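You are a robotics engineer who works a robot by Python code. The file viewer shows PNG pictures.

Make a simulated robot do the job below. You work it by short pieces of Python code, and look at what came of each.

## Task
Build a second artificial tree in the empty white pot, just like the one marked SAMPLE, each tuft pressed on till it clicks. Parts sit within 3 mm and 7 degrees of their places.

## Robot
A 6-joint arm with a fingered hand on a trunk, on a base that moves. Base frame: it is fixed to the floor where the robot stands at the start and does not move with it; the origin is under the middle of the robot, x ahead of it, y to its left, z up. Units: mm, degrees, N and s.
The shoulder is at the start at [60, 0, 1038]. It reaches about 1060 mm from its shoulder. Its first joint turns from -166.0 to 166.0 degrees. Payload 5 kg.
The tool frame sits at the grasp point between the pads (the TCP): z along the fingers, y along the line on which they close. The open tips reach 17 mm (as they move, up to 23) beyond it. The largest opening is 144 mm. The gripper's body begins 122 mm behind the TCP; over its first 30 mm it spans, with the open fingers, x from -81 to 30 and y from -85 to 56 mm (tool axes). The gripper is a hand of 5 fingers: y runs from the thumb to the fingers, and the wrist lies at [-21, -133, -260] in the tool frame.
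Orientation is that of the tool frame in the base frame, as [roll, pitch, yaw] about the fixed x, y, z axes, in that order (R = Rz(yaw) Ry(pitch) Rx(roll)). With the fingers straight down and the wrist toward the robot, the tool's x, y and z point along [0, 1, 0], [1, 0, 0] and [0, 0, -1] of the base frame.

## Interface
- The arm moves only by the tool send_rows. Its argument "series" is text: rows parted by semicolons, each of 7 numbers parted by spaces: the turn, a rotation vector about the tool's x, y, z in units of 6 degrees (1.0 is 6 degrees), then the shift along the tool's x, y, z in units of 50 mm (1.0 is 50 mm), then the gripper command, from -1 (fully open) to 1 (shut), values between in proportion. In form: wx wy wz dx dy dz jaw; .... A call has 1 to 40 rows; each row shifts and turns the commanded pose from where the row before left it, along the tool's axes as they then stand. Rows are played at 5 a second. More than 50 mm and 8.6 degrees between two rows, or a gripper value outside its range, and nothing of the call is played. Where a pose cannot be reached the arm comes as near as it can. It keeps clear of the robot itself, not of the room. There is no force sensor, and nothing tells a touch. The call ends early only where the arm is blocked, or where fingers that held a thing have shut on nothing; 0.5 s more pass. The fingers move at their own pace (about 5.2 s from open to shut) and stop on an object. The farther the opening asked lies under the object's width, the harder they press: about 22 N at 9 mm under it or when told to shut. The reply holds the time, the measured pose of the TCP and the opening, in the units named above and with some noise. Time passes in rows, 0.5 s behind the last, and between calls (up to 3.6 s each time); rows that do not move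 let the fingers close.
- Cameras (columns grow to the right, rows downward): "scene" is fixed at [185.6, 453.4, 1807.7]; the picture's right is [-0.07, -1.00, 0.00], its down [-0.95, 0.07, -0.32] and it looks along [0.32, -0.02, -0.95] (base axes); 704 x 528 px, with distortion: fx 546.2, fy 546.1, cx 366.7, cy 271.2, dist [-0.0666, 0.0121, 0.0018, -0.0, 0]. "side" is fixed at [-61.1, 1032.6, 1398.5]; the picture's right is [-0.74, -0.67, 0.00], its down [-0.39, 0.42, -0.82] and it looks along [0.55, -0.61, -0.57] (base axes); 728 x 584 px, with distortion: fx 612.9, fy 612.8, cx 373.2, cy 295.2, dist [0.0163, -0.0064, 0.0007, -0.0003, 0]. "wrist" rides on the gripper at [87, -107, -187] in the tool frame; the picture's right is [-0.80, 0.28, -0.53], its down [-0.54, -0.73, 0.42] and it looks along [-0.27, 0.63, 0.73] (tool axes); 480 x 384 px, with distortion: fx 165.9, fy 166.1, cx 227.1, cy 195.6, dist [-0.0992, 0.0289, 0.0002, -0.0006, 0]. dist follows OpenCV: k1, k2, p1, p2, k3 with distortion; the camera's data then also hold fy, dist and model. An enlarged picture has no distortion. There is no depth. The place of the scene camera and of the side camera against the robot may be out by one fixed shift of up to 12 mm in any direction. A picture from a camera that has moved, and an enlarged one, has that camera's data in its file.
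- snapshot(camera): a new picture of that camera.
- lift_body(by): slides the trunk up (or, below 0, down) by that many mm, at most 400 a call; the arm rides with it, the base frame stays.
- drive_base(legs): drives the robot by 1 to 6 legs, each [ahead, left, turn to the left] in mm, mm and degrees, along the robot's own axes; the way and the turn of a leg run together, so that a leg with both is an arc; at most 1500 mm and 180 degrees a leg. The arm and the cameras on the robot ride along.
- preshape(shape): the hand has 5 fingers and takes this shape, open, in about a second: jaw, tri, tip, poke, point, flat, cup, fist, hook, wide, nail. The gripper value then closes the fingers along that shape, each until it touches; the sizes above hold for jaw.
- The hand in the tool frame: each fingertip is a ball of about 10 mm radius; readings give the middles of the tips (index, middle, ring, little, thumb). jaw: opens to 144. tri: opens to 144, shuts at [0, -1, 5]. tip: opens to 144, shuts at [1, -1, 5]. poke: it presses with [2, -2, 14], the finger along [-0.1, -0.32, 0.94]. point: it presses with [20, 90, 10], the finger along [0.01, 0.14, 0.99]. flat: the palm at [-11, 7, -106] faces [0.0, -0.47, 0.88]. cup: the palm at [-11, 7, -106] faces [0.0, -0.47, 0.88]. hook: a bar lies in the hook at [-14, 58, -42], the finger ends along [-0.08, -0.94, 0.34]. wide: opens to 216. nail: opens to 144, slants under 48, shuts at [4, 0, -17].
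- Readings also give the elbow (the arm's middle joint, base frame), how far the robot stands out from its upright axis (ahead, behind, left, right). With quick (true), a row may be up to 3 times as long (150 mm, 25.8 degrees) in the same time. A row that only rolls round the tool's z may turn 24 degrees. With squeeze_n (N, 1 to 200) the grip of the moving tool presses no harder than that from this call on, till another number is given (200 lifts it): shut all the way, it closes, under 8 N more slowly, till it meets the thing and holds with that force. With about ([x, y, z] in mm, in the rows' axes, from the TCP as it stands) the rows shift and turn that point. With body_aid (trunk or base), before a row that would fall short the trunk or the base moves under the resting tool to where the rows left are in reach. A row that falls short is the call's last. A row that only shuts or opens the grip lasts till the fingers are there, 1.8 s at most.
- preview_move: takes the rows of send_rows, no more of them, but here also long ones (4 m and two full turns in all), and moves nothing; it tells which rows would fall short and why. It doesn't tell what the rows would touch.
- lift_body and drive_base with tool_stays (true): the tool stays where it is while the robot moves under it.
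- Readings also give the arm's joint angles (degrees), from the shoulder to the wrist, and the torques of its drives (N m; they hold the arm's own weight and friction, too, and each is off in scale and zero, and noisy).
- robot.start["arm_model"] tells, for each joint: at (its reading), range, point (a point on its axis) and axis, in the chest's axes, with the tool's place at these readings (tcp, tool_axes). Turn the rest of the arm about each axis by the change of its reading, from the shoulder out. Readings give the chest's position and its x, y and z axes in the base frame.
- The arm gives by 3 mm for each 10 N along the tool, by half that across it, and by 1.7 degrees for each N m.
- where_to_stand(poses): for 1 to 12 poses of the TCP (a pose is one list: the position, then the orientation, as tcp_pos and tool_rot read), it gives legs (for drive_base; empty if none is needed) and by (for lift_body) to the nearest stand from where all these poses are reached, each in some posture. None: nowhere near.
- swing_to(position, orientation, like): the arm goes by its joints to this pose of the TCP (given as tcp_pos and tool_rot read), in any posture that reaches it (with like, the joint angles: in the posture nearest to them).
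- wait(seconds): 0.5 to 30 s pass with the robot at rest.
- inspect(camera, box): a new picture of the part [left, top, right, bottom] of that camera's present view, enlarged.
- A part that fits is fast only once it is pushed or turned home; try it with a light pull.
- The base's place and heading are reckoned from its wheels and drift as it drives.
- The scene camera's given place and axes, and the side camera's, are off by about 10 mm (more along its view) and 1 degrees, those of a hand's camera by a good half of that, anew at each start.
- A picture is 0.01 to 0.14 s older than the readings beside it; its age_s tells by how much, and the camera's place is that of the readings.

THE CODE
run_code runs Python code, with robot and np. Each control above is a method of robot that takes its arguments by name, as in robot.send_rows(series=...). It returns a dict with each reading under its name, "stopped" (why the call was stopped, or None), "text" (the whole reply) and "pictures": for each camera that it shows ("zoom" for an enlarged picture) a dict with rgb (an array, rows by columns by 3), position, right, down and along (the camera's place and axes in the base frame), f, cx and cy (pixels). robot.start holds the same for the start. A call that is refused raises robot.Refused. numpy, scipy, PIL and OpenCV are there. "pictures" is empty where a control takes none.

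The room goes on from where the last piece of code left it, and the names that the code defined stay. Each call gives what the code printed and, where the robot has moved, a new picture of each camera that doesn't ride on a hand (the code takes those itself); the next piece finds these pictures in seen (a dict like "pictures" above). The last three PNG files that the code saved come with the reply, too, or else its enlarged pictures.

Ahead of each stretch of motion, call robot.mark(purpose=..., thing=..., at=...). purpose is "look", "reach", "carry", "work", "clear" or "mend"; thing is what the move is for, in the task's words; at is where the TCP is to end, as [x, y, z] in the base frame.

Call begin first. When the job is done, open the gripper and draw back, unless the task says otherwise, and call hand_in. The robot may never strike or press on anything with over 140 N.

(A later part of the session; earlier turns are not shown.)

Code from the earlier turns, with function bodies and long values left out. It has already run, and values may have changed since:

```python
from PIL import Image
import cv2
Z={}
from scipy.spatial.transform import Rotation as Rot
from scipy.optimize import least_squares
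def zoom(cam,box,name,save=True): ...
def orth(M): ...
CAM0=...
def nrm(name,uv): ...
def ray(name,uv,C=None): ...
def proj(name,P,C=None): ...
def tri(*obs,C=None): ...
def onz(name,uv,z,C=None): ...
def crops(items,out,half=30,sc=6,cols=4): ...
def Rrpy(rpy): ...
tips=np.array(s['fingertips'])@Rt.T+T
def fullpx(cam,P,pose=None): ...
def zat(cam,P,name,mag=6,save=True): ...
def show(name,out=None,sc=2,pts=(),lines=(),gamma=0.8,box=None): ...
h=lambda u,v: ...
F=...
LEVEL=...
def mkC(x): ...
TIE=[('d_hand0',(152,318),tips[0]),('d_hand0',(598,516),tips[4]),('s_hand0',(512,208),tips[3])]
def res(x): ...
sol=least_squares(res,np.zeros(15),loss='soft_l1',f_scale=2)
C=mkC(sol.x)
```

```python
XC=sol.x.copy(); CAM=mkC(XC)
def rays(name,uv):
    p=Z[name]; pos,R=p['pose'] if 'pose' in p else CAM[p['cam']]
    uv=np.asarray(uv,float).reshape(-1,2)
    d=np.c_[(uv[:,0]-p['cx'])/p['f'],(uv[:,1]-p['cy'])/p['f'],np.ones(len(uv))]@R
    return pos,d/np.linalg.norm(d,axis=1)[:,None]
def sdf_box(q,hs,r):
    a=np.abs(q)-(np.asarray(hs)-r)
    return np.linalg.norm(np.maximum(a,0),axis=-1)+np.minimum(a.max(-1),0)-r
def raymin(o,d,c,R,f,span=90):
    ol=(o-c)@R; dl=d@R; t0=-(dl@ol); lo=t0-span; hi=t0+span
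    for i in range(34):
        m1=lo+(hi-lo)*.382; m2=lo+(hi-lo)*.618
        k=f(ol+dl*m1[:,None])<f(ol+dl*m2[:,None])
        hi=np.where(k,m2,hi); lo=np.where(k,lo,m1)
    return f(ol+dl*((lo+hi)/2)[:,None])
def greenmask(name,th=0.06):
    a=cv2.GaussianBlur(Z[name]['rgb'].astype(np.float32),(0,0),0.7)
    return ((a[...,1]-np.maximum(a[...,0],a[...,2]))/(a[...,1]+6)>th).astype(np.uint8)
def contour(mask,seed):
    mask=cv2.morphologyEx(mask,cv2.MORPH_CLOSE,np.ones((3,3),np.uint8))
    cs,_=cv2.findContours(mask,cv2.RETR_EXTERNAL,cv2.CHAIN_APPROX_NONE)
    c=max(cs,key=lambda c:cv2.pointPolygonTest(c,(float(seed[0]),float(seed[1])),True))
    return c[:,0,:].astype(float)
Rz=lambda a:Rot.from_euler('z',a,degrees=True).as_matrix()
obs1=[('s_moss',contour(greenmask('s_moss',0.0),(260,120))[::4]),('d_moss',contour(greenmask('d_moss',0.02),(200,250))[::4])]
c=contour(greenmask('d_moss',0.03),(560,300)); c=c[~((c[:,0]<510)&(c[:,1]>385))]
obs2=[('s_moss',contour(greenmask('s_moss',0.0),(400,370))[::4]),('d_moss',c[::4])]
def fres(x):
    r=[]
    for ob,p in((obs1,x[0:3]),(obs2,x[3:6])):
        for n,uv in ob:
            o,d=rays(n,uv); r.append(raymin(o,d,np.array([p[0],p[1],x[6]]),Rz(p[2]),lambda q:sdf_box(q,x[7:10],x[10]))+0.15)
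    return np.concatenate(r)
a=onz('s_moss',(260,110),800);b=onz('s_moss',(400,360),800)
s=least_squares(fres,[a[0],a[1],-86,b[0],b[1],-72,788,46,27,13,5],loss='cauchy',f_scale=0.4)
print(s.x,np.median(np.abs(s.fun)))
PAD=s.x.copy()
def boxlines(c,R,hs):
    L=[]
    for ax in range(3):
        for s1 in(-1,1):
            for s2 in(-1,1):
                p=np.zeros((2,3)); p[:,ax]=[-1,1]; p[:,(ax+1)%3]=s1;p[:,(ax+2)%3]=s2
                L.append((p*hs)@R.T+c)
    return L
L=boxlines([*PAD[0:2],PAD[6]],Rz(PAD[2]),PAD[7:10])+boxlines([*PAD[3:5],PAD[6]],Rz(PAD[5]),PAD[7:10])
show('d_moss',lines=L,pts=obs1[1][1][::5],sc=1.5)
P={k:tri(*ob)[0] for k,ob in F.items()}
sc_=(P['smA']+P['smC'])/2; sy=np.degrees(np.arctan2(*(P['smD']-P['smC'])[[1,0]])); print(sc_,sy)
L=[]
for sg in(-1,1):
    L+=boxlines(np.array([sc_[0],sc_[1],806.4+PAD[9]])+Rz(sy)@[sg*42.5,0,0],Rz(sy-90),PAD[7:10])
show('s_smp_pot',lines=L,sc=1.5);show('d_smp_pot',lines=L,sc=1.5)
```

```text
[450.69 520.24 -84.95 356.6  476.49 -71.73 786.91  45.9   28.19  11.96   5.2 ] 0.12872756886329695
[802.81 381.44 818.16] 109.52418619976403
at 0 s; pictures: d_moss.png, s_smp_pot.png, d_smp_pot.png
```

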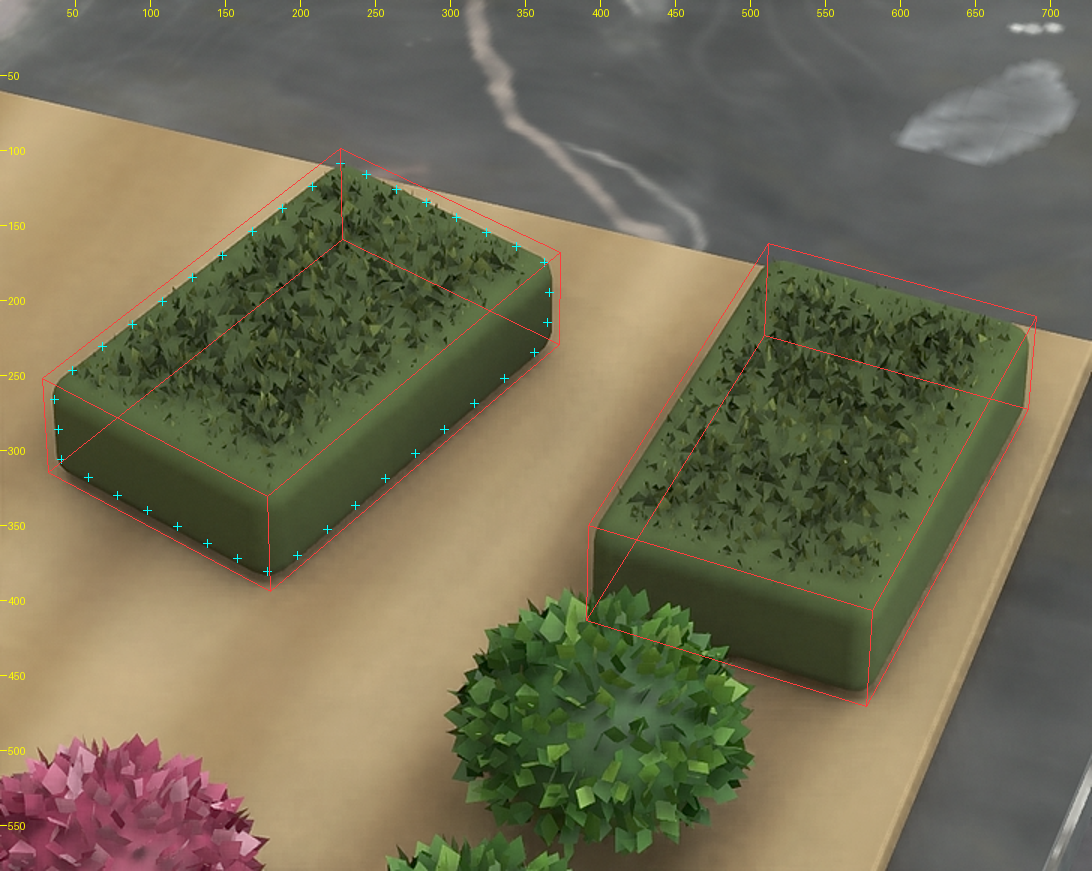

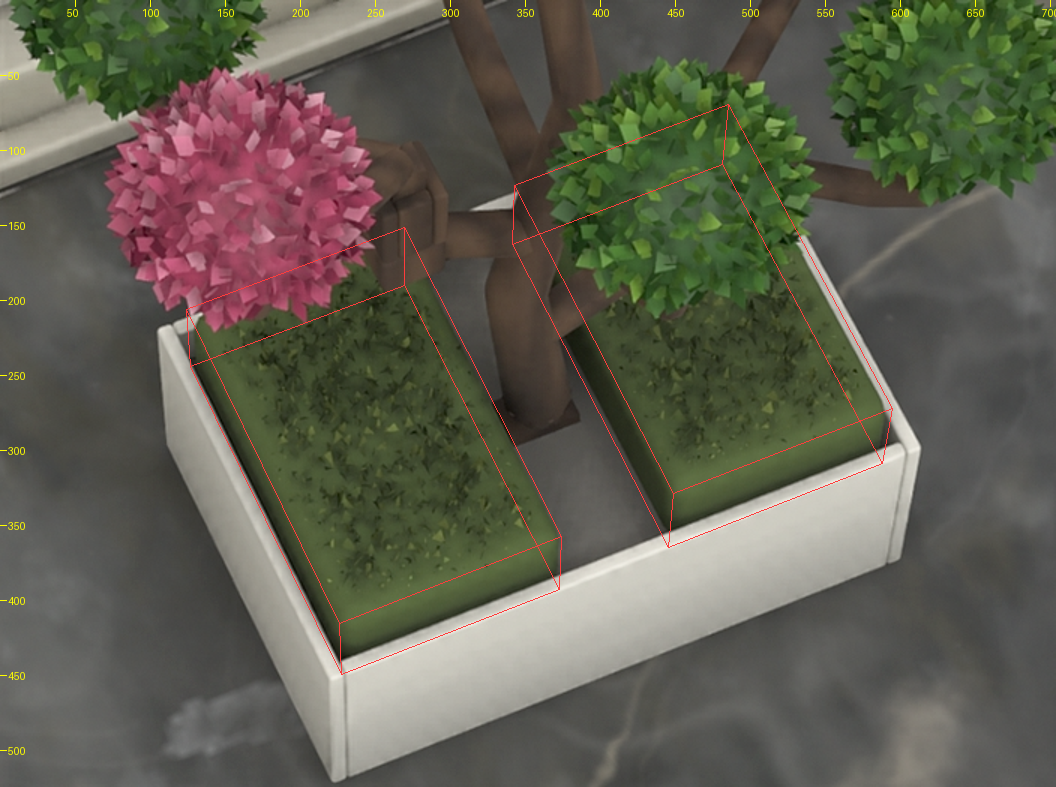

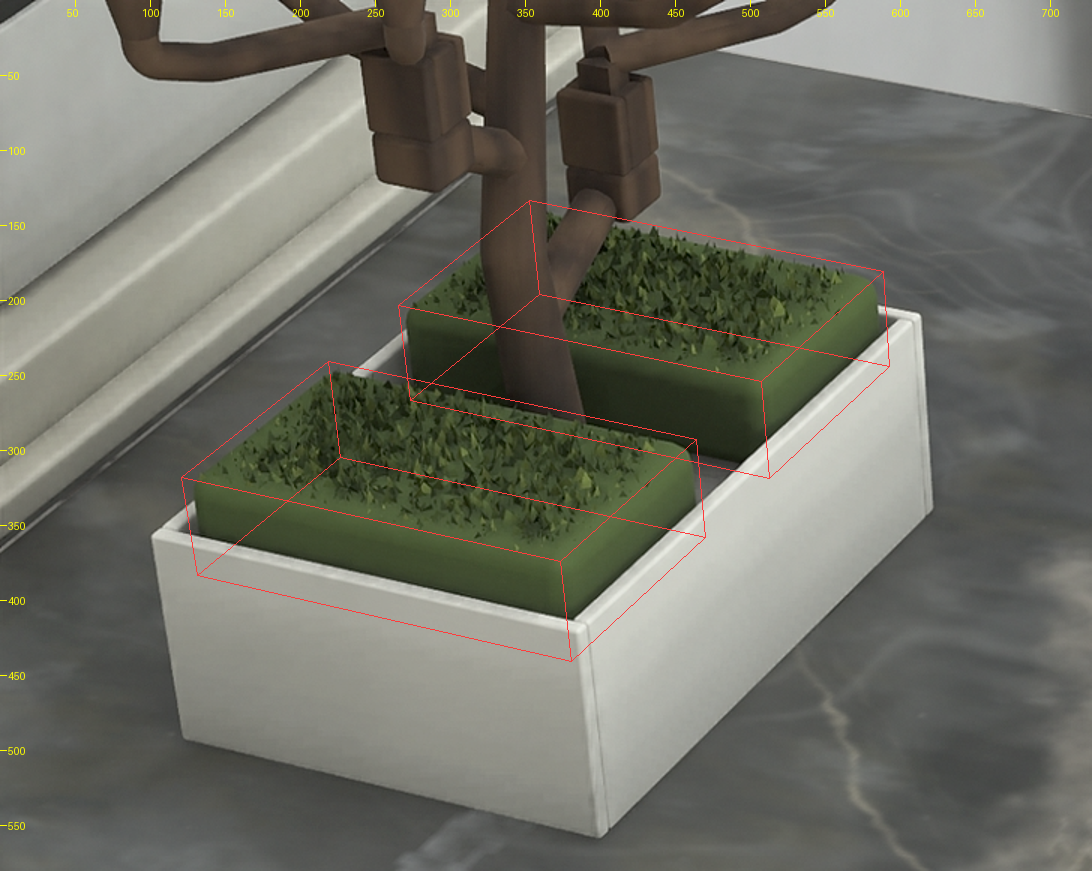

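```python
AM=robot.start['arm_model']; Q0=np.array(AM['at']); AP=np.array(AM['point']); AX=np.array(AM['axis']); QR=np.array(AM['range'])
CH0=np.array([0,0,1038.])
TA=orth(np.array(AM['tool_axes']).T)
def fk(q,ch=None,pts=False):
    ch=CH0 if ch is None else ch
    R=np.eye(3);t=np.zeros(3);PP=[];AA=[]
    for i in range(7):
        PP.append(R@AP[i]+t+ch); AA.append(R@AX[i])
        if i==2: continue
        Ri=Rot.from_rotvec(AX[i]/np.linalg.norm(AX[i])*np.radians(q[i]-Q0[i])).as_matrix()
        t=R@(AP[i]-Ri@AP[i])+t; R=R@Ri
    o=(R@np.array(AM['tcp'])+t+ch,R@TA)
    return o+(np.array(PP),np.array(AA)) if pts else o
JI=[0,1,3,4,5,6]
def ik(p,R,q0,ch=None):
    q=np.array(q0,float)
    for it in range(60):
        pp,RR,PP,AA=fk(q,ch,True)
        e=np.r_[p-pp,300*Rot.from_matrix(R@RR.T).as_rotvec()]
        if np.linalg.norm(e)<.01:break
        J=np.array([np.r_[np.cross(AA[i],pp-PP[i]),300*AA[i]] for i in JI]).T
        dq=np.degrees(np.linalg.solve(J.T@J+4*np.eye(6),J.T@e)); dq*=min(1,15/np.abs(dq).max())
        q[JI]+=dq
    return q,np.linalg.norm(e)
RD=np.array([[0,1,0],[1,0,0],[0,0,-1.]]).T
Rh=lambda hd:Rz(hd)@RD
def iktrack(poses,q,ch=None,n=12):
    out=[];p,R=fk(q,ch)
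    for p2,R2 in poses:
        rv=Rot.from_matrix(R2@R.T).as_rotvec()
        for s in np.linspace(0,1,n+1)[1:]:
            q,e=ik(p+(np.array(p2)-p)*s,Rot.from_rotvec(rv*s).as_matrix()@R,q,ch)
        out.append((q.copy(),e));p,R=np.array(p2,float),R2
    return out
for nm,p in(('pad',[450,520,800]),('pot',[545,158,830]),('trunk',[420,824,985]),('tree',[545,158,1020]),('br',[470,740,810]),('tuft',[270,700,795])):
    for sg in(1,-1):
        hs=[30+sg*30*i for i in range(6)]
        for hd,(q,e) in zip(hs,iktrack([(p,Rh(a)) for a in hs],Q0,n=6)):
            print(nm,hd,np.round(q[JI]),round(e,1))
print(robot.preview_move(series='0 0 -1.4 0 1 0 0; 0 0 0 0 1 0 0'))
```

```text
pad 30 [-57.  29. 106. -64.  22.  73.] 0.0
pad 60 [-49.  30. 106.  37.  12. -51.] 0.0
pad 90 [-43.  35.  97.  44.  38. -99.] 0.0
pad 120 [ -41.   44.   81.   27.   66. -123.] 0.0
pad 150 [ -43.   56.   60.    7.   95. -148.] 0.0
pad 180 [ -46.   70.   34.  -20.  128. -180.] 0.0
pad 30 [-57.  29. 106. -64.  22.  73.] 0.0
pad 0 [-63.  35.  98. -66.  49.  89.] 0.0
pad -30 [-65.  44.  82. -63.  77.  95.] 0.0
pad -60 [-64.  55.  62. -63. 105.  99.] 0.0
pad -90 [-61.  69.  35. -70. 138.  98.] 0.0
pad -120 [-56.  83.  11. -70. 160. 108.] 44.9
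pot 30 [-11.   9. 131.  66.  14. -88.] 0.0
pot 60 [  -4.   16.  122.   50.   40. -115.] 0.0
pot 90 [  -3.   24.  109.   30.   64. -135.] 0.0
pot 120 [  -6.   33.   95.   10.   86. -157.] 0.0
pot 150 [ -10.   40.   84.  -10.  105. -180.] 0.0
pot 180 [ -16.   43.   78.  -29.  116. -205.] 0.0
pot 30 [-11.   9. 131.  66.  14. -88.] 0.0
pot 0 [-22.   8. 133. -76.  16.  85.] 0.0
pot -30 [-30.  13. 126. -72.  43.  98.] 0.0
pot -60 [-34.  21. 114. -64.  67. 105.] 0.0
pot -90 [-32.  30. 100. -58.  88. 112.] 0.0
pot -120 [-28.  38.  88. -52. 106. 121.] 0.0
trunk 30 [-71.  74.   3. -48.  89.  15.] 42.4
trunk 60 [-66.  74.   3. -26.  79. -16.] 25.2
trunk 90 [-61.  74.   3.  -7.  83. -52.] 47.2
trunk 120 [-58.  75.   3.   1.  98. -86.] 98.7
trunk 150 [ -58.   76.    3.   -2.  118. -119.] 159.8
trunk 180 [ -60.   77.    3.  -11.  136. -149.] 212.6
trunk 30 [-71.  74.   3. -48.  89.  15.] 42.4
trunk 0 [-74.  75.   3. -65. 108.  38.] 92.1
trunk -30 [-75.  75.   3. -70. 128.  60.] 162.4
trunk -60 [-73.  75.   3. -56. 140.  96.] 251.4
trunk -90 [-69.  75.   3. -38. 146. 133.] 302.5
trunk -120 [-65.  76.   3. -26. 148. 160.] 292.0
tree 30 [-11.  -8. 119.   9.  40. -42.] 0.0
tree 60 [ -5.   0. 111.  22.  62. -92.] 0.0
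tree 90 [  -3.   11.   98.   14.   87. -125.] 0.0
tree 120 [  -6.   22.   84.   -3.  112. -155.] 0.0
tree 150 [ -10.   30.   72.  -27.  136. -189.] 0.0
tree 180 [ -16.   34.   65.  -57.  157. -230.] 0.0
tree 30 [-11.  -8. 119.   9.  40. -42.] 0.0
tree 0 [-22.  -9. 121. -33.  41.  25.] 0.0
tree -30 [-30.  -3. 115. -57.  65.  62.] 0.0
tree -60 [-34.   7. 103. -65.  91.  78.] 0.0
tree -90 [-32.  18.  89. -69. 116.  88.] 0.0
tree -120 [-28.  27.  76. -73. 139.  94.] 0.0
br 30 [-65.  60.  51. -44.  49.  41.] 0.0
br 60 [-60.  58.  55.  -9.  35. -10.] 0.0
br 90 [-55.  67.  39.  14.  54. -64.] 0.0
br 120 [-52.  85.   5.   7.  91. -97.] 39.2
br 150 [ -52.   85.    5.   -0.  112. -130.] 103.4
br 180 [ -54.   86.    5.  -12.  130. -159.] 155.2
br 30 [-65.  60.  51. -44.  49.  41.] 0.0
br 0 [-69.  74.  25. -60.  83.  55.] 4.3
br -30 [-70.  74.  25. -65. 104.  74.] 71.8
br -60 [-69.  74.  25. -55. 118. 100.] 148.1
br -90 [-65.  73.  25. -37. 124. 132.] 210.8
br -120 [-61.  74.  25. -24. 126. 159.] 218.6
tuft 30 [-80.  44.  83. -60.  45.  74.] 0.0
tuft 60 [-74.  40.  90. -36.  19.  37.] 0.0
tuft 90 [-68.  42.  86.  31.  25. -60.] 0.0
tuft 120 [-64.  50.  72.  31.  53. -99.] 0.0
tuft 150 [ -63.   64.   46.   14.   86. -125.] 0.0
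tuft 180 [ -65.   82.   13.   -9.  124. -155.] 33.5
tuft 30 [-80.  44.  83. -60.  45.  74.] 0.0
tuft 0 [-84.  53.  66. -63.  75.  83.] 0.0
tuft -30 [-84.  71.  33. -71. 113.  80.] 0.0
tuft -60 [-81.  78.  20. -65. 133.  96.] 65.6
tuft -90 [-77.  78.  20. -44. 135. 130.] 126.2
tuft -120 [-72.  78.  20. -30. 135. 156.] 119.0
{'stopped': None, 'text': 'every row is in reach\nfingertips at the last pose, as now bent (base frame): [[243.0, 562.0, 981.0], [247.0, 538.0, 980.0], [252.0, 515.0, 986.0], [252.0, 493.0, 1012.0], [82.0, 530.0, 983.0]]', 'every row is in reach': '', 'fingertips at the last pose, as now bent (base frame)': [[243.0, 562.0, 981.0], [247.0, 538.0, 980.0], [252.0, 515.0, 986.0], [252.0, 493.0, 1012.0], [82.0, 530.0, 983.0]], 'pictures': {}}
at 0 s; pictures: scene, side
```

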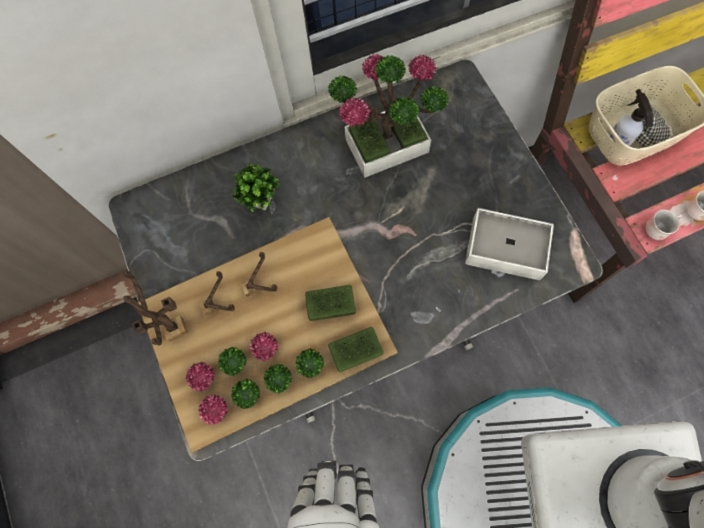

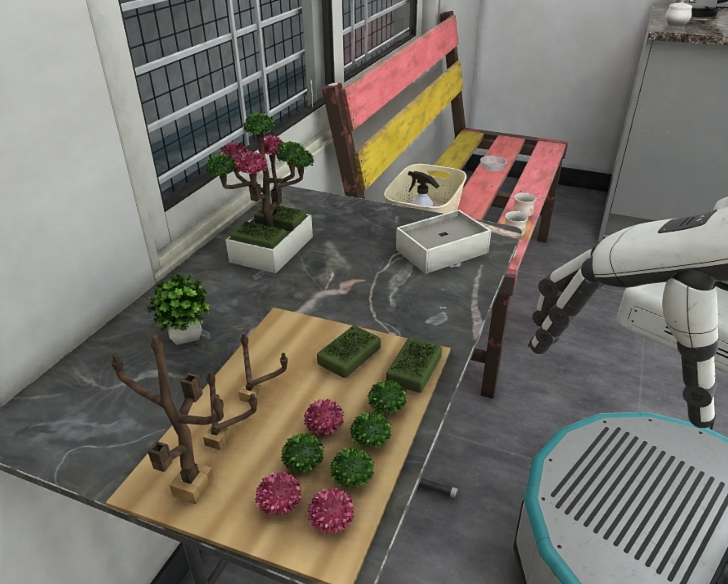

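```python
F2={
'hiFL':[('s_trunk2',h(819,406)),('d_trunk_hi',h(878,642))],'hiFR':[('s_trunk2',h(869,384)),('d_trunk_hi',h(921,597))],
'hiNR':[('s_trunk2',h(889,436)),('d_trunk_hi',h(985,617))],'hiNL':[('s_trunk2',h(838,457)),('d_trunk_hi',h(945,661))],
'loFL':[('s_trunk2',h(466,677)),('d_trunk_lo',h(268,473))],'loFR':[('s_trunk2',h(516,655)),('d_trunk_lo',h(324,408))],
'loNR':[('s_trunk2',h(535,706)),('d_trunk_lo',h(403,433))],'loNL':[('s_trunk2',h(485,727)),('d_trunk_lo',h(350,498))],
'tnNL':[('s_trunk2',h(855,752)),('d_trunk_lo',h(702,778))],'tnNR':[('s_trunk2',h(958,700)),('d_trunk_lo',h(805,645))]}
P.update({k:tri(*ob)[0] for k,ob in F2.items()})
zb=P['tbNL'][2]
FL=onz('d_trunk_lo',h(473,897),796.3); FR=onz('s_trunk2',h(1009,576),796.3)
tc=(FL+FR+P['tbNL']+P['tbNR'])/4; ty=np.degrees(np.arctan2(*(FL+P['tbNL']-FR-P['tbNR'])[[1,0]])); tc[2]=774.9
print(tc,ty)
for k in list(F2)+['ttop','tfar','tnear','tbs3','tbs4','tbNL']: print(k,(P[k]-tc)@Rz(ty), round(tri(*{**F,**F2}[k])[1],2))
print('tnFL',(onz('d_trunk_lo',h(601,746),P['tnNL'][2])-tc)@Rz(ty))
for b in('b1','b2'):
    c=(P[b+'FL']+P[b+'NR'])/2; c[2]=774.9; print(b,c)
    for k in('far','near','s1','s2','FL'): print(k,(P[b+k]-c)@Rz(ty-180))
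c=(P['b1FL']+P['b1NR'])/2; c[2]=774.9
Q,e=tri(('s_br',h(285,765)),('d_trunk_lo',h(967,241))); print((Q-c)@Rz(ty-180),e)
print((onz('d_trunk_lo',h(1031,260),Q[2])-c)@Rz(ty-180))
# sample tufts
so=np.array([sc_[0],sc_[1],774.9])
for nm,a,b in(('top G',(717,255),(705,285)),('near G',(848,665),(1022,570)),('far P',(582,235),(458,568)),('Lfar G',(254,452),(328,697)),('Lnear P',(365,677),(630,675)),('Rfar P',(1028,240),(822,500)),('Rnear G',(1145,550),(1118,635))):
    Q,e=tri(('s_smp_top',h(*a)),('d_smp_top',h(*b))); print(nm,(Q-so)@Rz(sy-180),round(e,1))
TUF={'P1':((113,257),(192,412)),'P2':((169,402),(367,470)),'G1':((255,189),(272,275)),'G2':((313,332),(438,325)),'P3':((394,124),(343,156)),'G3':((455,263),(499,200)),'G4':((594,197),(554,90))}
for k,(a,b) in TUF.items(): print(k,*tri(('s_tufts',a),('d_tufts',b)))
```

```text
[420.28 824.59 774.9 ] 112.1226586214884
hiFL [-31.89  -4.6  148.53] 0.25
hiFR [-39.69  -4.23 148.91] 0.12
hiNR [-39.63   4.34 148.6 ] 0.13
hiNL [-31.91   4.07 148.47] 0.06
loFL [ 39.22  -4.52 109.14] 0.09
loFR [ 31.31  -4.31 109.4 ] 0.08
loNR [ 31.27   4.29 109.37] 0.19
loNL [ 39.06   4.07 109.1 ] 0.05
tnNL [ 8.98  5.85 36.61] 0.09
tnNR [-8.85  5.32 36.16] 0.48
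ttop [ -0.5   -0.21 237.28] 0.02
tfar [ -0.42 -61.27 194.15] 0.01
tnear [ -0.28  60.86 174.4 ] 0.02
tbs3 [ 9.51  6.68 21.31] 0.03
tbs4 [-9.46  6.66 21.44] 0.1
tbNL [19.5  16.47 21.22] 0.05
tnFL [ 9.12 -5.63 36.61]
b1 [459.78 761.04 774.9 ]
far [51.16 32.62 68.9 ]
near [ 46.56 -32.44  53.13]
s1 [ -4.18 -11.75  16.63]
s2 [  4.17 -11.74  16.41]
FL [-11.59  11.73  16.34]
b2 [493.21 679.07 774.9 ]
far [51.08 32.37 68.71]
near [ 46.8  -32.52  52.88]
s1 [ -4.1  -11.71  16.7 ]
s2 [  4.08 -11.72  16.91]
FL [-11.54  11.67  16.27]
[-3.5   3.97 23.62] 0.060504478483708275
[-3.46 -3.95 23.62]
top G [ -1.    -1.71 251.02] 0.8
near G [ -0.55 -62.18 207.  ] 1.3
far P [ -1.    58.87 188.77] 1.3
Lfar G [-81.05  31.24 198.81] 1.3
Lnear P [-85.02 -34.3  215.22] 0.9
Rfar P [ 83.06  31.71 176.13] 1.6
Rnear G [ 79.64 -33.87 160.27] 0.7
P1 [323.53 769.79 794.72] 0.05136982364719503
P2 [261.45 744.6  794.07] 0.069990891315608
G1 [348.39 709.31 795.08] 0.06622991565526819
G2 [286.04 684.05 795.  ] 0.08763075264438101
P3 [372.42 649.16 795.57] 0.09934657094985445
G3 [310.92 623.72 794.73] 0.014568961096029266
G4 [334.93 563.6  795.08] 0.11912690438475364
at 0 s; pictures: none, as the robot has not moved
```

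```python
Rx=lambda a:Rot.from_euler('x',a,degrees=True).as_matrix()
Ry=lambda a:Rot.from_euler('y',a,degrees=True).as_matrix()
seq=[('pad2',[357,476,800],Rh(18)),('mid',[450,330,870],Rh(45)),('potR',[533,117,832],Rh(73)),('trunk',[420,824,1025],Rh(75)),('tree',[545,158,1000],Rh(36)),
('b1',[452,728,812],Rh(-14)),('hi',[540,90,945],Rh(-53)),('b2',[485,645,812],Rh(-14)),('mid',[520,420,930],Rh(56)),('lo',[585,213,908],Rh(127)),('lo t',[585,213,908],Rh(127)@Rx(15)),('lo t-',[585,213,908],Rh(127)@Rx(-15)),('G4',[335,563,800],Rh(67)),('P1',[323,770,800],Rh(67))]
for b in([0,100,-50],[0,130,-70],[20,150,-90],[0,180,-110]):
    ch=CH0+b; print(b)
    for (nm,_,_),(q,e) in zip(seq,iktrack([(s[1],s[2]) for s in seq],Q0,ch,n=8)): print('  ',nm,np.round(q[JI]),round(e,1))
print(Rh(0)@Rx(15)@[-21,-133,-260])
```

```text
[0, 100, -50]
   pad2 [-61.   3. 135. -71.  32.  89.] 0.0
   mid [-22.  -9. 136.  30.  27. -61.] 0.0
   potR [  14.   14.  115.   26.   68. -133.] 0.0
   trunk [-60.  46.  39.  -9.  70. -37.] 0.0
   tree [  5.  -8. 116.  17.  56. -73.] 0.0
   b1 [-68.  50.  62. -63.  81.  74.] 0.0
   hi [-13.  -6. 121. -60.  65.  69.] 0.0
   b2 [-63.  39.  80. -62.  70.  80.] 0.0
   mid [-26.   4. 112.  21.  40. -62.] 0.0
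   lo [  -2.   32.   77.   -8.  115. -167.] 0.0
   lo t [  -8.   25.   85.  -11.   99. -154.] 0.0
   lo t- [   2.   41.   69.  -10.  133. -180.] 0.0
   G4 [-54.  10. 126.  43.  12. -59.] 0.0
   P1 [-67.  34.  91.  -6.  21.  -5.] 0.0
[0, 130, -70]
   pad2 [-58.  -3. 138. -67.  32.  82.] 0.0
   mid [-17. -13. 136.  28.  33. -65.] 0.0
   potR [  18.   14.  112.   22.   73. -135.] 0.0
   trunk [-58.  39.  47.  -7.  69. -38.] 0.0
   tree [  9.  -8. 113.  16.  62. -77.] 0.0
   b1 [-67.  43.  70. -63.  78.  76.] 0.0
   hi [ -8.  -8. 120. -58.  65.  64.] 0.0
   b2 [-61.  33.  86. -62.  68.  80.] 0.0
   mid [-23.   1. 113.  20.  44. -65.] 0.0
   lo [   1.   31.   75.  -12.  120. -171.] 0.0
   lo t [  -5.   23.   84.  -14.  103. -158.] 0.0
   lo t- [   5.   40.   67.  -15.  139. -185.] 0.0
   G4 [-52.   5. 130.  39.  16. -59.] 0.0
   P1 [-66.  28.  97.  -3.  21.  -8.] 0.0
[20, 150, -90]
   pad2 [-60. -10. 142. -62.  35.  76.] 0.0
   mid [-14. -19. 138.  25.  38. -65.] 0.0
   potR [  21.   10.  114.   19.   77. -136.] 0.0
   trunk [-59.  33.  54.  -7.  68. -37.] 0.0
   tree [ 13. -11. 113.  14.  67. -80.] 0.0
   b1 [-68.  38.  77. -63.  78.  77.] 0.0
   hi [ -6. -12. 121. -56.  66.  58.] 0.0
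   b2 [-62.  28.  92. -62.  69.  80.] 0.0
   mid [-21.  -4. 115.  19.  48. -66.] 0.0
   lo [   3.   27.   79.  -14.  122. -174.] 0.0
   lo t [  -3.   19.   87.  -15.  105. -160.] 0.0
   lo t- [   7.   36.   71.  -18.  142. -188.] 0.0
   G4 [-52.  -2. 133.  32.  18. -52.] 0.0
   P1 [-67.  23. 102.  -5.  22.  -6.] 0.0
[0, 180, -110]
   pad2 [-53. -15. 143. -55.  33.  64.] 0.0
   mid [ -8. -18. 134.  24.  45. -72.] 0.0
   potR [  23.   13.  107.   16.   83. -137.] 0.0
   trunk [-56.  30.  55.  -6.  70. -41.] 0.0
   tree [ 16.  -7. 106.  13.  72. -83.] 0.0
   b1 [-65.  33.  81. -62.  77.  75.] 0.0
   hi [ -1. -10. 116. -54.  65.  52.] 0.0
   b2 [-59.  24.  94. -62.  67.  77.] 0.0
   mid [-17.  -3. 112.  18.  54. -71.] 0.0
   lo [   5.   31.   71.  -20.  131. -179.] 0.0
   lo t [   0.   22.   80.  -19.  112. -165.] 0.0
   lo t- [   9.   40.   62.  -29.  155. -198.] 0.0
   G4 [-46.  -6. 134.  31.  24. -58.] 0.0
   P1 [-64.  19. 104.   0.  23. -14.] 0.0
[-61.18 -21.   285.56]
at 0 s; pictures: none, as the robot has not moved
```

```python
LOG=[]
def pose_of(r): return np.array(r['tcp_pos'],float),Rrpy(r['tool_rot'])
def rvd(R): return np.degrees(Rot.from_matrix(R).as_rotvec())
def rep(r,tag=''):
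    global LAST
    LAST=r; p,R=pose_of(r)
    LOG.append(dict(tag=tag,r={k:v for k,v in r.items() if k!='pictures'},cmd=(CMD['p'].copy(),CMD['R'].copy(),CMD['o'])))
    print(f"[{len(LOG)-1}] {tag} t={r['time']} stop={r['stopped']} p={p} dp={p-CMD['p']} dR={rvd(R@CMD['R'].T)} open={r['opening']} q={np.round(r['joint angles'])} ch={r['chest position']}")
    if r['stopped']: print(r['text'])
    return r
CMD=dict(p=pose_of(robot.start)[0],R=pose_of(robot.start)[1],o=144.)
def plan(wps,vmax=42,wmax=8.0,acc=12,v_end=3,v0=4,blend=30):
    # wps: list of (p,R,opening[,vmax]); rounded corners, eased speed; returns list of poses
    Ps=[CMD['p']];Rs=[CMD['R']];Os=[];Vs=[]
    for w in wps:
        Ps.append(np.array(w[0],float)); Rs.append(w[1] if w[1] is not None else Rs[-1])
        Os.append(w[2] if len(w)>2 and w[2] is not None else (Os[-1] if Os else CMD['o'])); Vs.append(w[3] if len(w)>3 else vmax)
    k=vmax/wmax
    Ls=[max(np.linalg.norm(Ps[i+1]-Ps[i]),k*np.linalg.norm(rvd(Rs[i+1]@Rs[i].T)),1e-3) for i in range(len(wps))]
    S=np.r_[0,np.cumsum(Ls)]
    def seg(s): return int(min(max(np.searchsorted(S,s)-1,0),len(Ls)-1))
    def raw(s):
        i=seg(s);u=(s-S[i])/Ls[i]
        return Ps[i]+(Ps[i+1]-Ps[i])*u,Rot.from_rotvec(np.radians(rvd(Rs[i+1]@Rs[i].T))*u).as_matrix()@Rs[i]
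    def mix(a,b,u): return a[0]+(b[0]-a[0])*u,Rot.from_rotvec(np.radians(rvd(b[1]@a[1].T))*u).as_matrix()@a[1]
    def at(s):
        for j in range(1,len(Ls)):
            b=min(blend,Ls[j-1]*.45,Ls[j]*.45)
            if abs(s-S[j])<b:
                u=(s-S[j]+b)/(2*b);A,B,C_=raw(S[j]-b),(Ps[j],Rs[j]),raw(S[j]+b)
                return mix(mix(A,B,u),mix(B,C_,u),u)
        return raw(s)
    g=np.linspace(0,S[-1],600); v=np.array([Vs[seg(s)] for s in g],float); v[0]=min(v0,v[0]); v[-1]=min(v_end,v[-1]); ds=g[1]
    for i in range(1,600): v[i]=min(v[i],np.sqrt(v[i-1]**2+2*acc*ds))
    for i in range(598,-1,-1): v[i]=min(v[i],np.sqrt(v[i+1]**2+2*acc*ds))
    t=np.r_[0,np.cumsum(ds*2/(v[1:]+v[:-1]))]; n=max(1,int(np.ceil(t[-1])))
    ss=np.interp(np.linspace(0,t[-1],n+1)[1:],t,g)
    return [at(s)+(Os[seg(s)],) for s in ss]
def torows(poses):
    p,R=CMD['p'].copy(),CMD['R'].copy();rows=[]
    for p2,R2,o in poses:
        d=R.T@(p2-p)/50; w=rvd(R.T@R2)/6
        rows.append(' '.join('%.5f'%x for x in (*w,*d,np.clip(1-o/72,-1,1)))); p,R=p2,R2
    return '; '.join(rows)
def play(poses,tag='',**kw):
    assert len(poses)<=40,len(poses)
    r=robot.send_rows(series=torows(poses),**kw)
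    CMD.update(p=np.array(poses[-1][0],float),R=poses[-1][1].copy(),o=poses[-1][2])
    return rep(r,tag)
def prev(poses): 
    r=robot.preview_move(series=torows(poses)); print(len(poses),r['text']); return r
robot.mark(purpose='reach',thing='first moss pad',at=[357,476,800])
r=robot.drive_base(legs=[[0,110,0]]); CMD['p'],CMD['R']=pose_of(r); rep(r,'drive'); print(r['robot x, y, heading'])
r=robot.lift_body(by=-50); CMD['p'],CMD['R']=pose_of(r); rep(r,'lift')
r=robot.preshape(shape='tri'); rep(r,'tri'); print(r['text'])
def handshots(tag,mag=3.5,off=(0,0,-70)):
    p,R=pose_of(LAST)
    for c,pre in(('scene','s_'),('side','d_')):
        z=zat(c,p+R@np.array(off,float),pre+tag,mag,save=False); z['log']=len(LOG)-1
handshots('h1',2.5); show('s_h1',sc=1.5); show('d_h1',sc=1.5)
```

```text
[0] drive t=1.5 stop=None p=[ 65.1 643.3 986.3] dp=[0. 0. 0.] dR=[0. 0. 0.] open=143.9 q=[-104.   16.    0.   96.  -66.   96.   85.] ch=[-0.8, 111.2, 1037.7]
[-1.6, 108.6, -0.0]
[1] lift t=2.7 stop=None p=[ 64.1 644.6 935.9] dp=[0. 0. 0.] dR=[0. 0. 0.] open=143.9 q=[-104.   16.    0.   97.  -66.   96.   86.] ch=[0.4, 111.1, 987.8]
[2] tri t=3.6 stop=None p=[ 64.  644.6 935.6] dp=[-0.1  0.  -0.3] dR=[0. 0. 0.] open=142.3 q=[-104.   16.    0.   96.  -66.   96.   86.] ch=[0.4, 111.1, 987.8]
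time: 3.6
tcp_pos: [64.0, 644.6, 935.6]
tool_rot: [179.9, 0.1, 90.0]
opening: 142.3
shape: tri
fingertips: [[11.9, 80.6, 4.9], [-13.3, 82.1, 6.5], [-35.8, -9.5, -72.8], [-52.2, -12.8, -81.0], [0.0, -83.0, 1.9]]
joint angles: [-104.2, 15.9, 0.0, 96.5, -65.5, 96.3, 85.5]
joint torques: [-0.13, -24.12, 0.61, -14.3, -2.64, -0.28, 0.25]
elbow: [27.1, 240.8, 1315.7]
trunk travel left (down, up): [-397.0, 193.0]
robot x, y, heading: [-1.6, 108.6, -0.0]
stands out: [319.0, 319.0, 641.0, 319.0]
chest position: [0.4, 111.1, 987.8]
chest axes: [[1.0, -0.0012, 0.0006], [0.0012, 1.0, -0.0019], [-0.0006, 0.0019, 1.0]]
at 4 s; pictures: scene, side, s_h1.png, d_h1.png
```

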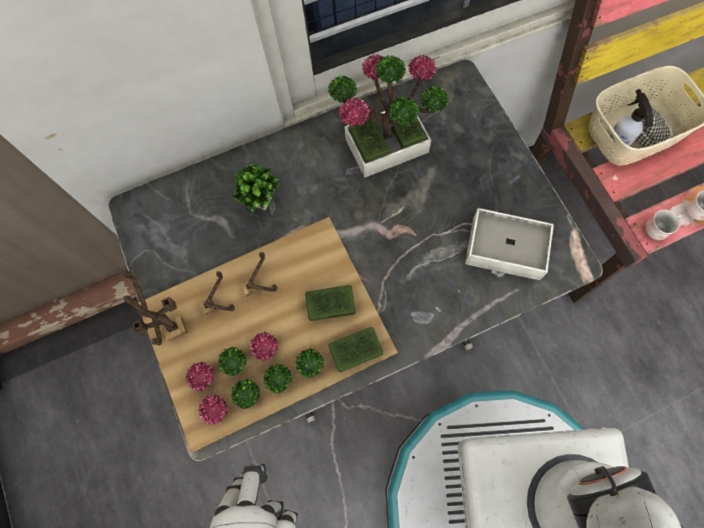

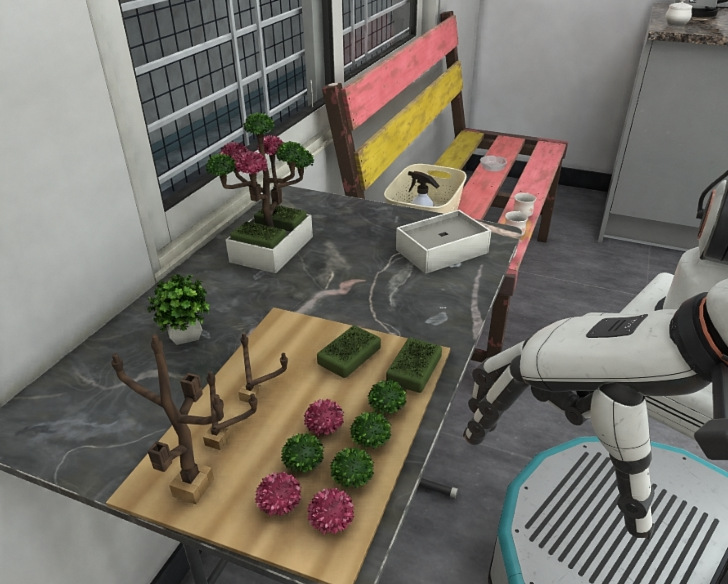

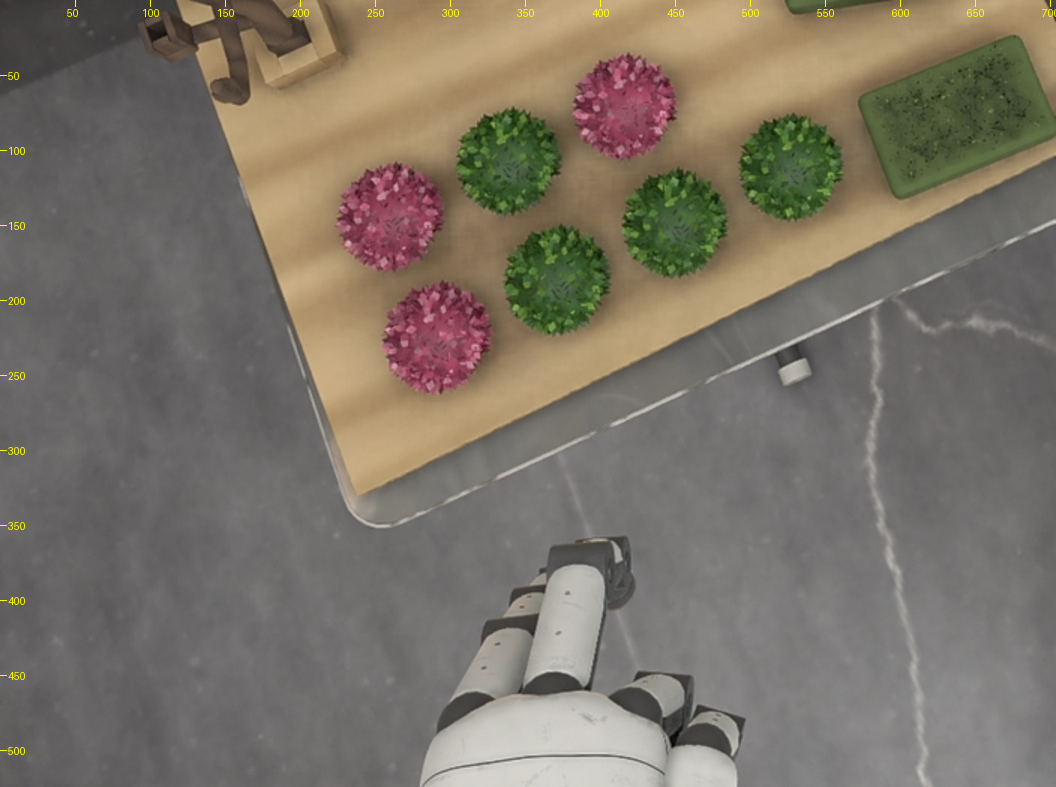

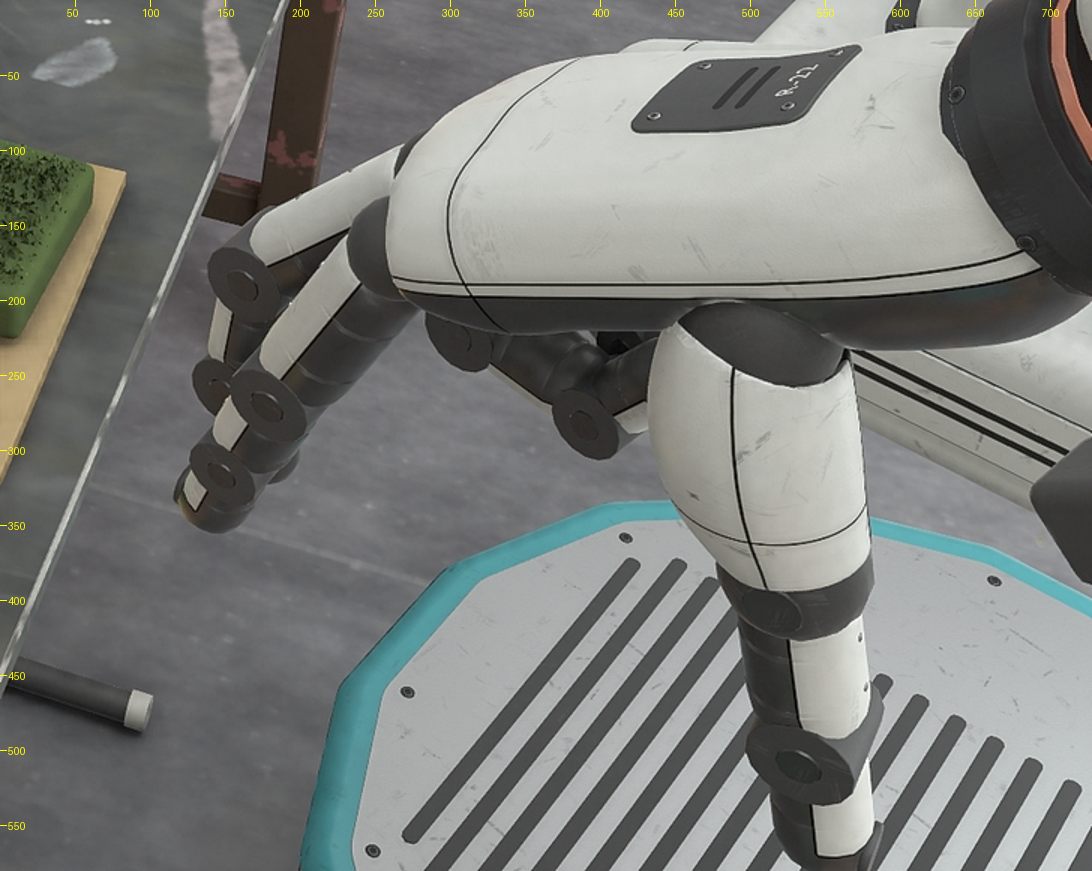

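```python
PLATE=np.array([-12,-18,-158.])
def plateshots(tag):
    handshots('pl'+tag,6,PLATE)
    w=robot.snapshot(camera='wrist')['pictures']['wrist']; LOG[-1]['wrist']={k:v for k,v in w.items()}
def side_by_side(ims,out):
    W=sum(i.size[0] for i in ims);H=max(i.size[1] for i in ims);o=Image.new('RGB',(W,H));x=0
    for i in ims:o.paste(i,(x,0));x+=i.size[0]
    o.save(out+'.png')
plateshots('2')
CMD['p']=np.array([64.05,644.6,935.75])
ps=plan([([330,492,880],Rh(18.3),78),([356.6,476.5,835],Rh(18.3),78)],vmax=36)
prev(ps)
r=play(ps,'over pad2'); print(r['fingertips'],r['tool_rot'], r['pictures'].keys())
plateshots('3'); handshots('h3',4,(0,0,-40))
side_by_side([show(n,False,sc=1) for n in('d_pl2','s_pl3','d_pl3')],'pl')
show('s_h3',sc=1.5); show('d_h3',sc=1.5)
```

```text
13 every row is in reach
fingertips at the last pose, as now bent (base frame): [[430.0, 511.0, 830.0], [439.0, 488.0, 829.0], [359.0, 437.0, 907.0], [361.0, 421.0, 916.0], [278.0, 448.0, 832.0]]
[3] over pad2 t=7.3 stop=None p=[358.6 474.9 835.5] dp=[ 2.  -1.6  0.5] dR=[ 0.03  0.22 -0.1 ] open=78.1 q=[-60.  -3.   0. 135. -62.  34.  76.] ch=[-0.4, 109.6, 985.6]
[[12.1, 48.9, 6.9], [-12.4, 49.4, 6.4], [-35.8, -10.5, -78.9], [-51.0, -11.7, -89.2], [-0.1, -50.4, 3.9]] [-179.8, -0.1, 108.2] dict_keys([])
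at 7 s; pictures: scene, side, s_h3.png, d_h3.png
```

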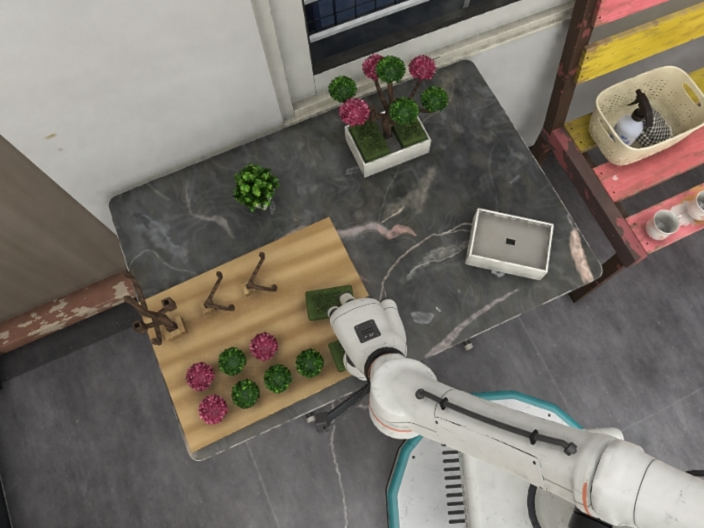

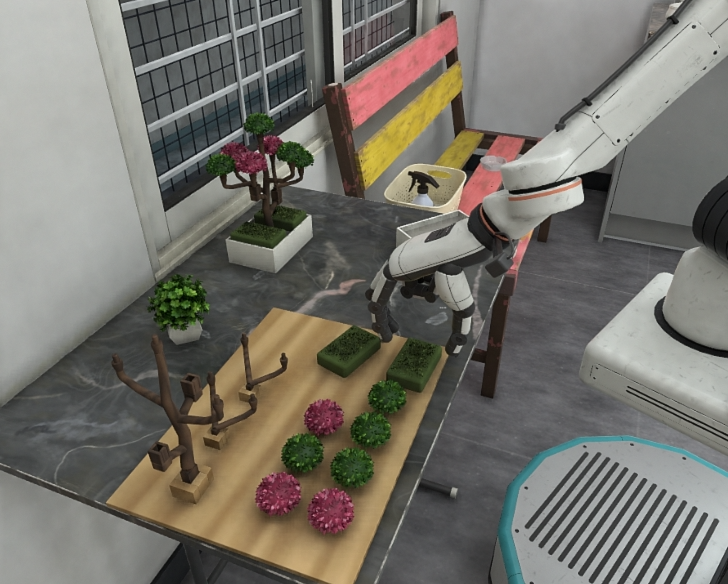

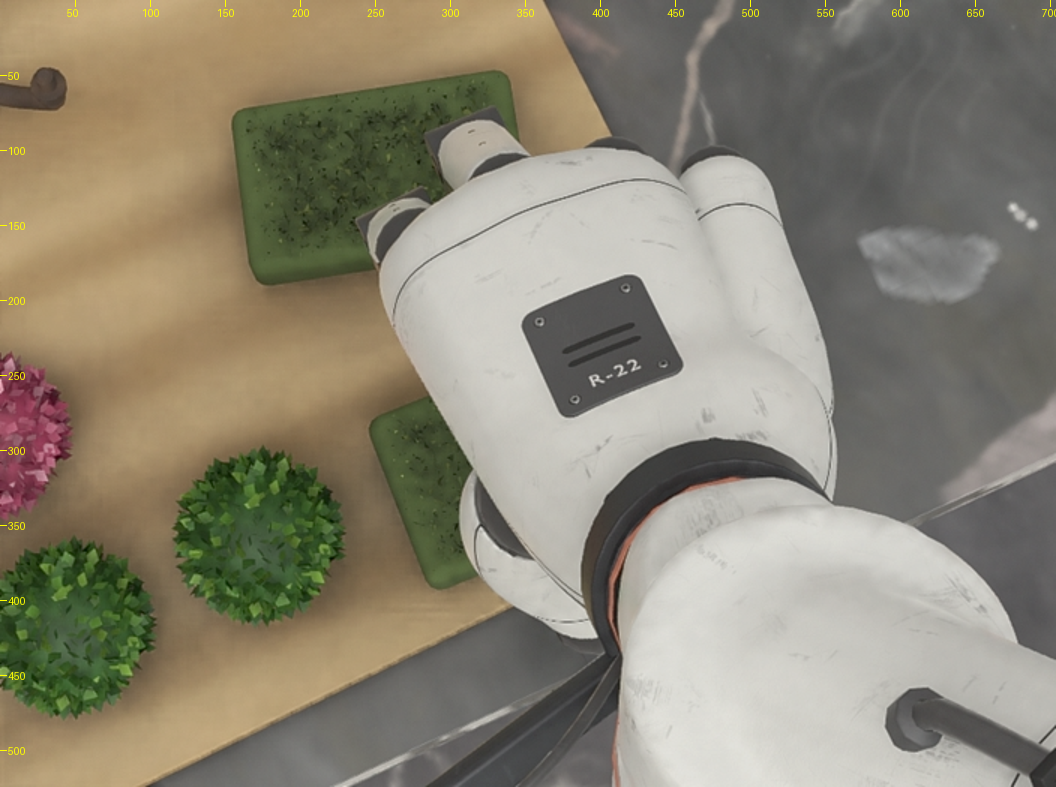

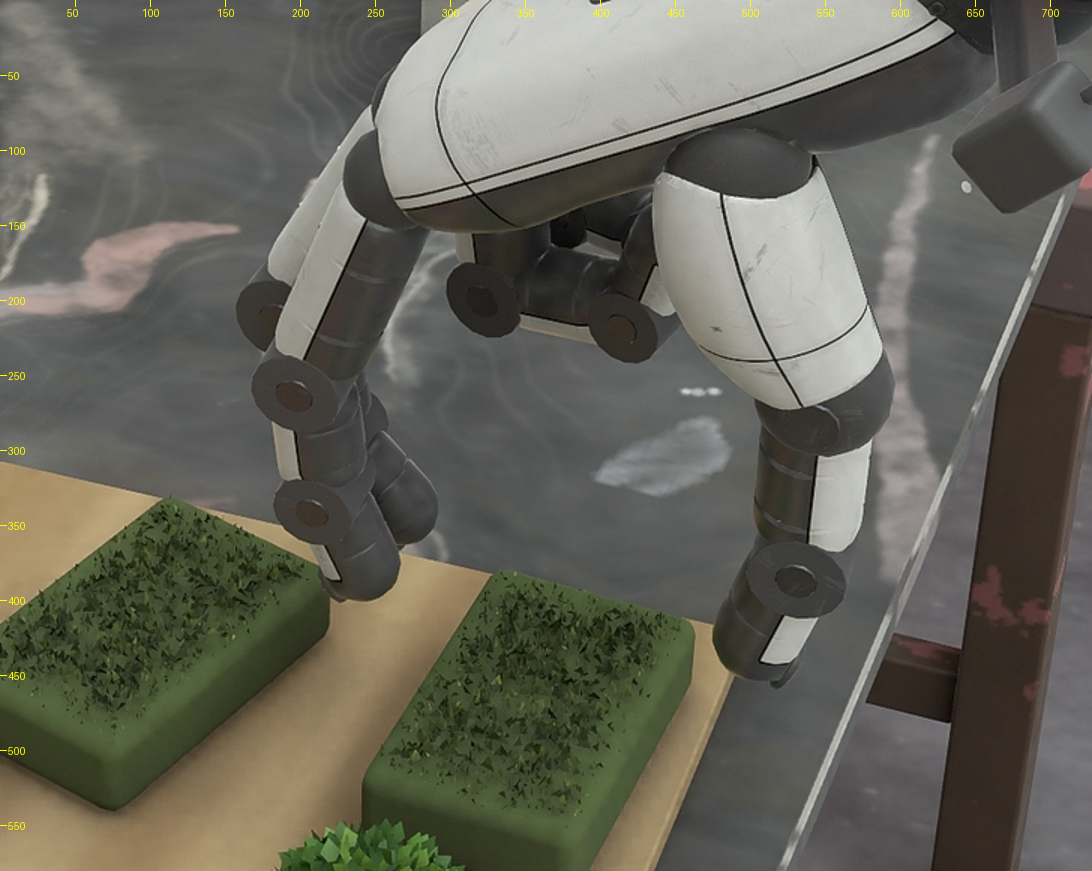

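```python
side_by_side([show(n,False,sc=1) for n in('d_pl2','s_pl3')],'pl')
p,R=pose_of(LAST); tp=np.array(LAST['fingertips'])@R.T+p
z=zat('side',p,'d_tips3',5,save=False); z['log']=3
def circ(name,P,r,n=40):
    o=(Z[name]['pose'] if 'pose' in Z[name] else CAM[Z[name]['cam']])[0]; d=(P-o)/np.linalg.norm(P-o); a=np.cross(d,[0,0.01,1]);a/=np.linalg.norm(a);b=np.cross(d,a)
    t=np.linspace(0,2*np.pi,n)[:,None]; return P+r*(a*np.cos(t)+b*np.sin(t))
show('d_tips3',lines=[circ('d_tips3',tp[i],10) for i in(0,1,4)],gamma=.6)
show('d_pl3',sc=2)
print(LOG[-1]['wrist']['position'],R.T@(LOG[-1]['wrist']['position']-p))
```

```text
[ 229.5  523.3 1020.6] [  86.62 -108.17 -184.57]
at 7 s; pictures: pl.png, d_tips3.png, d_pl3.png
```

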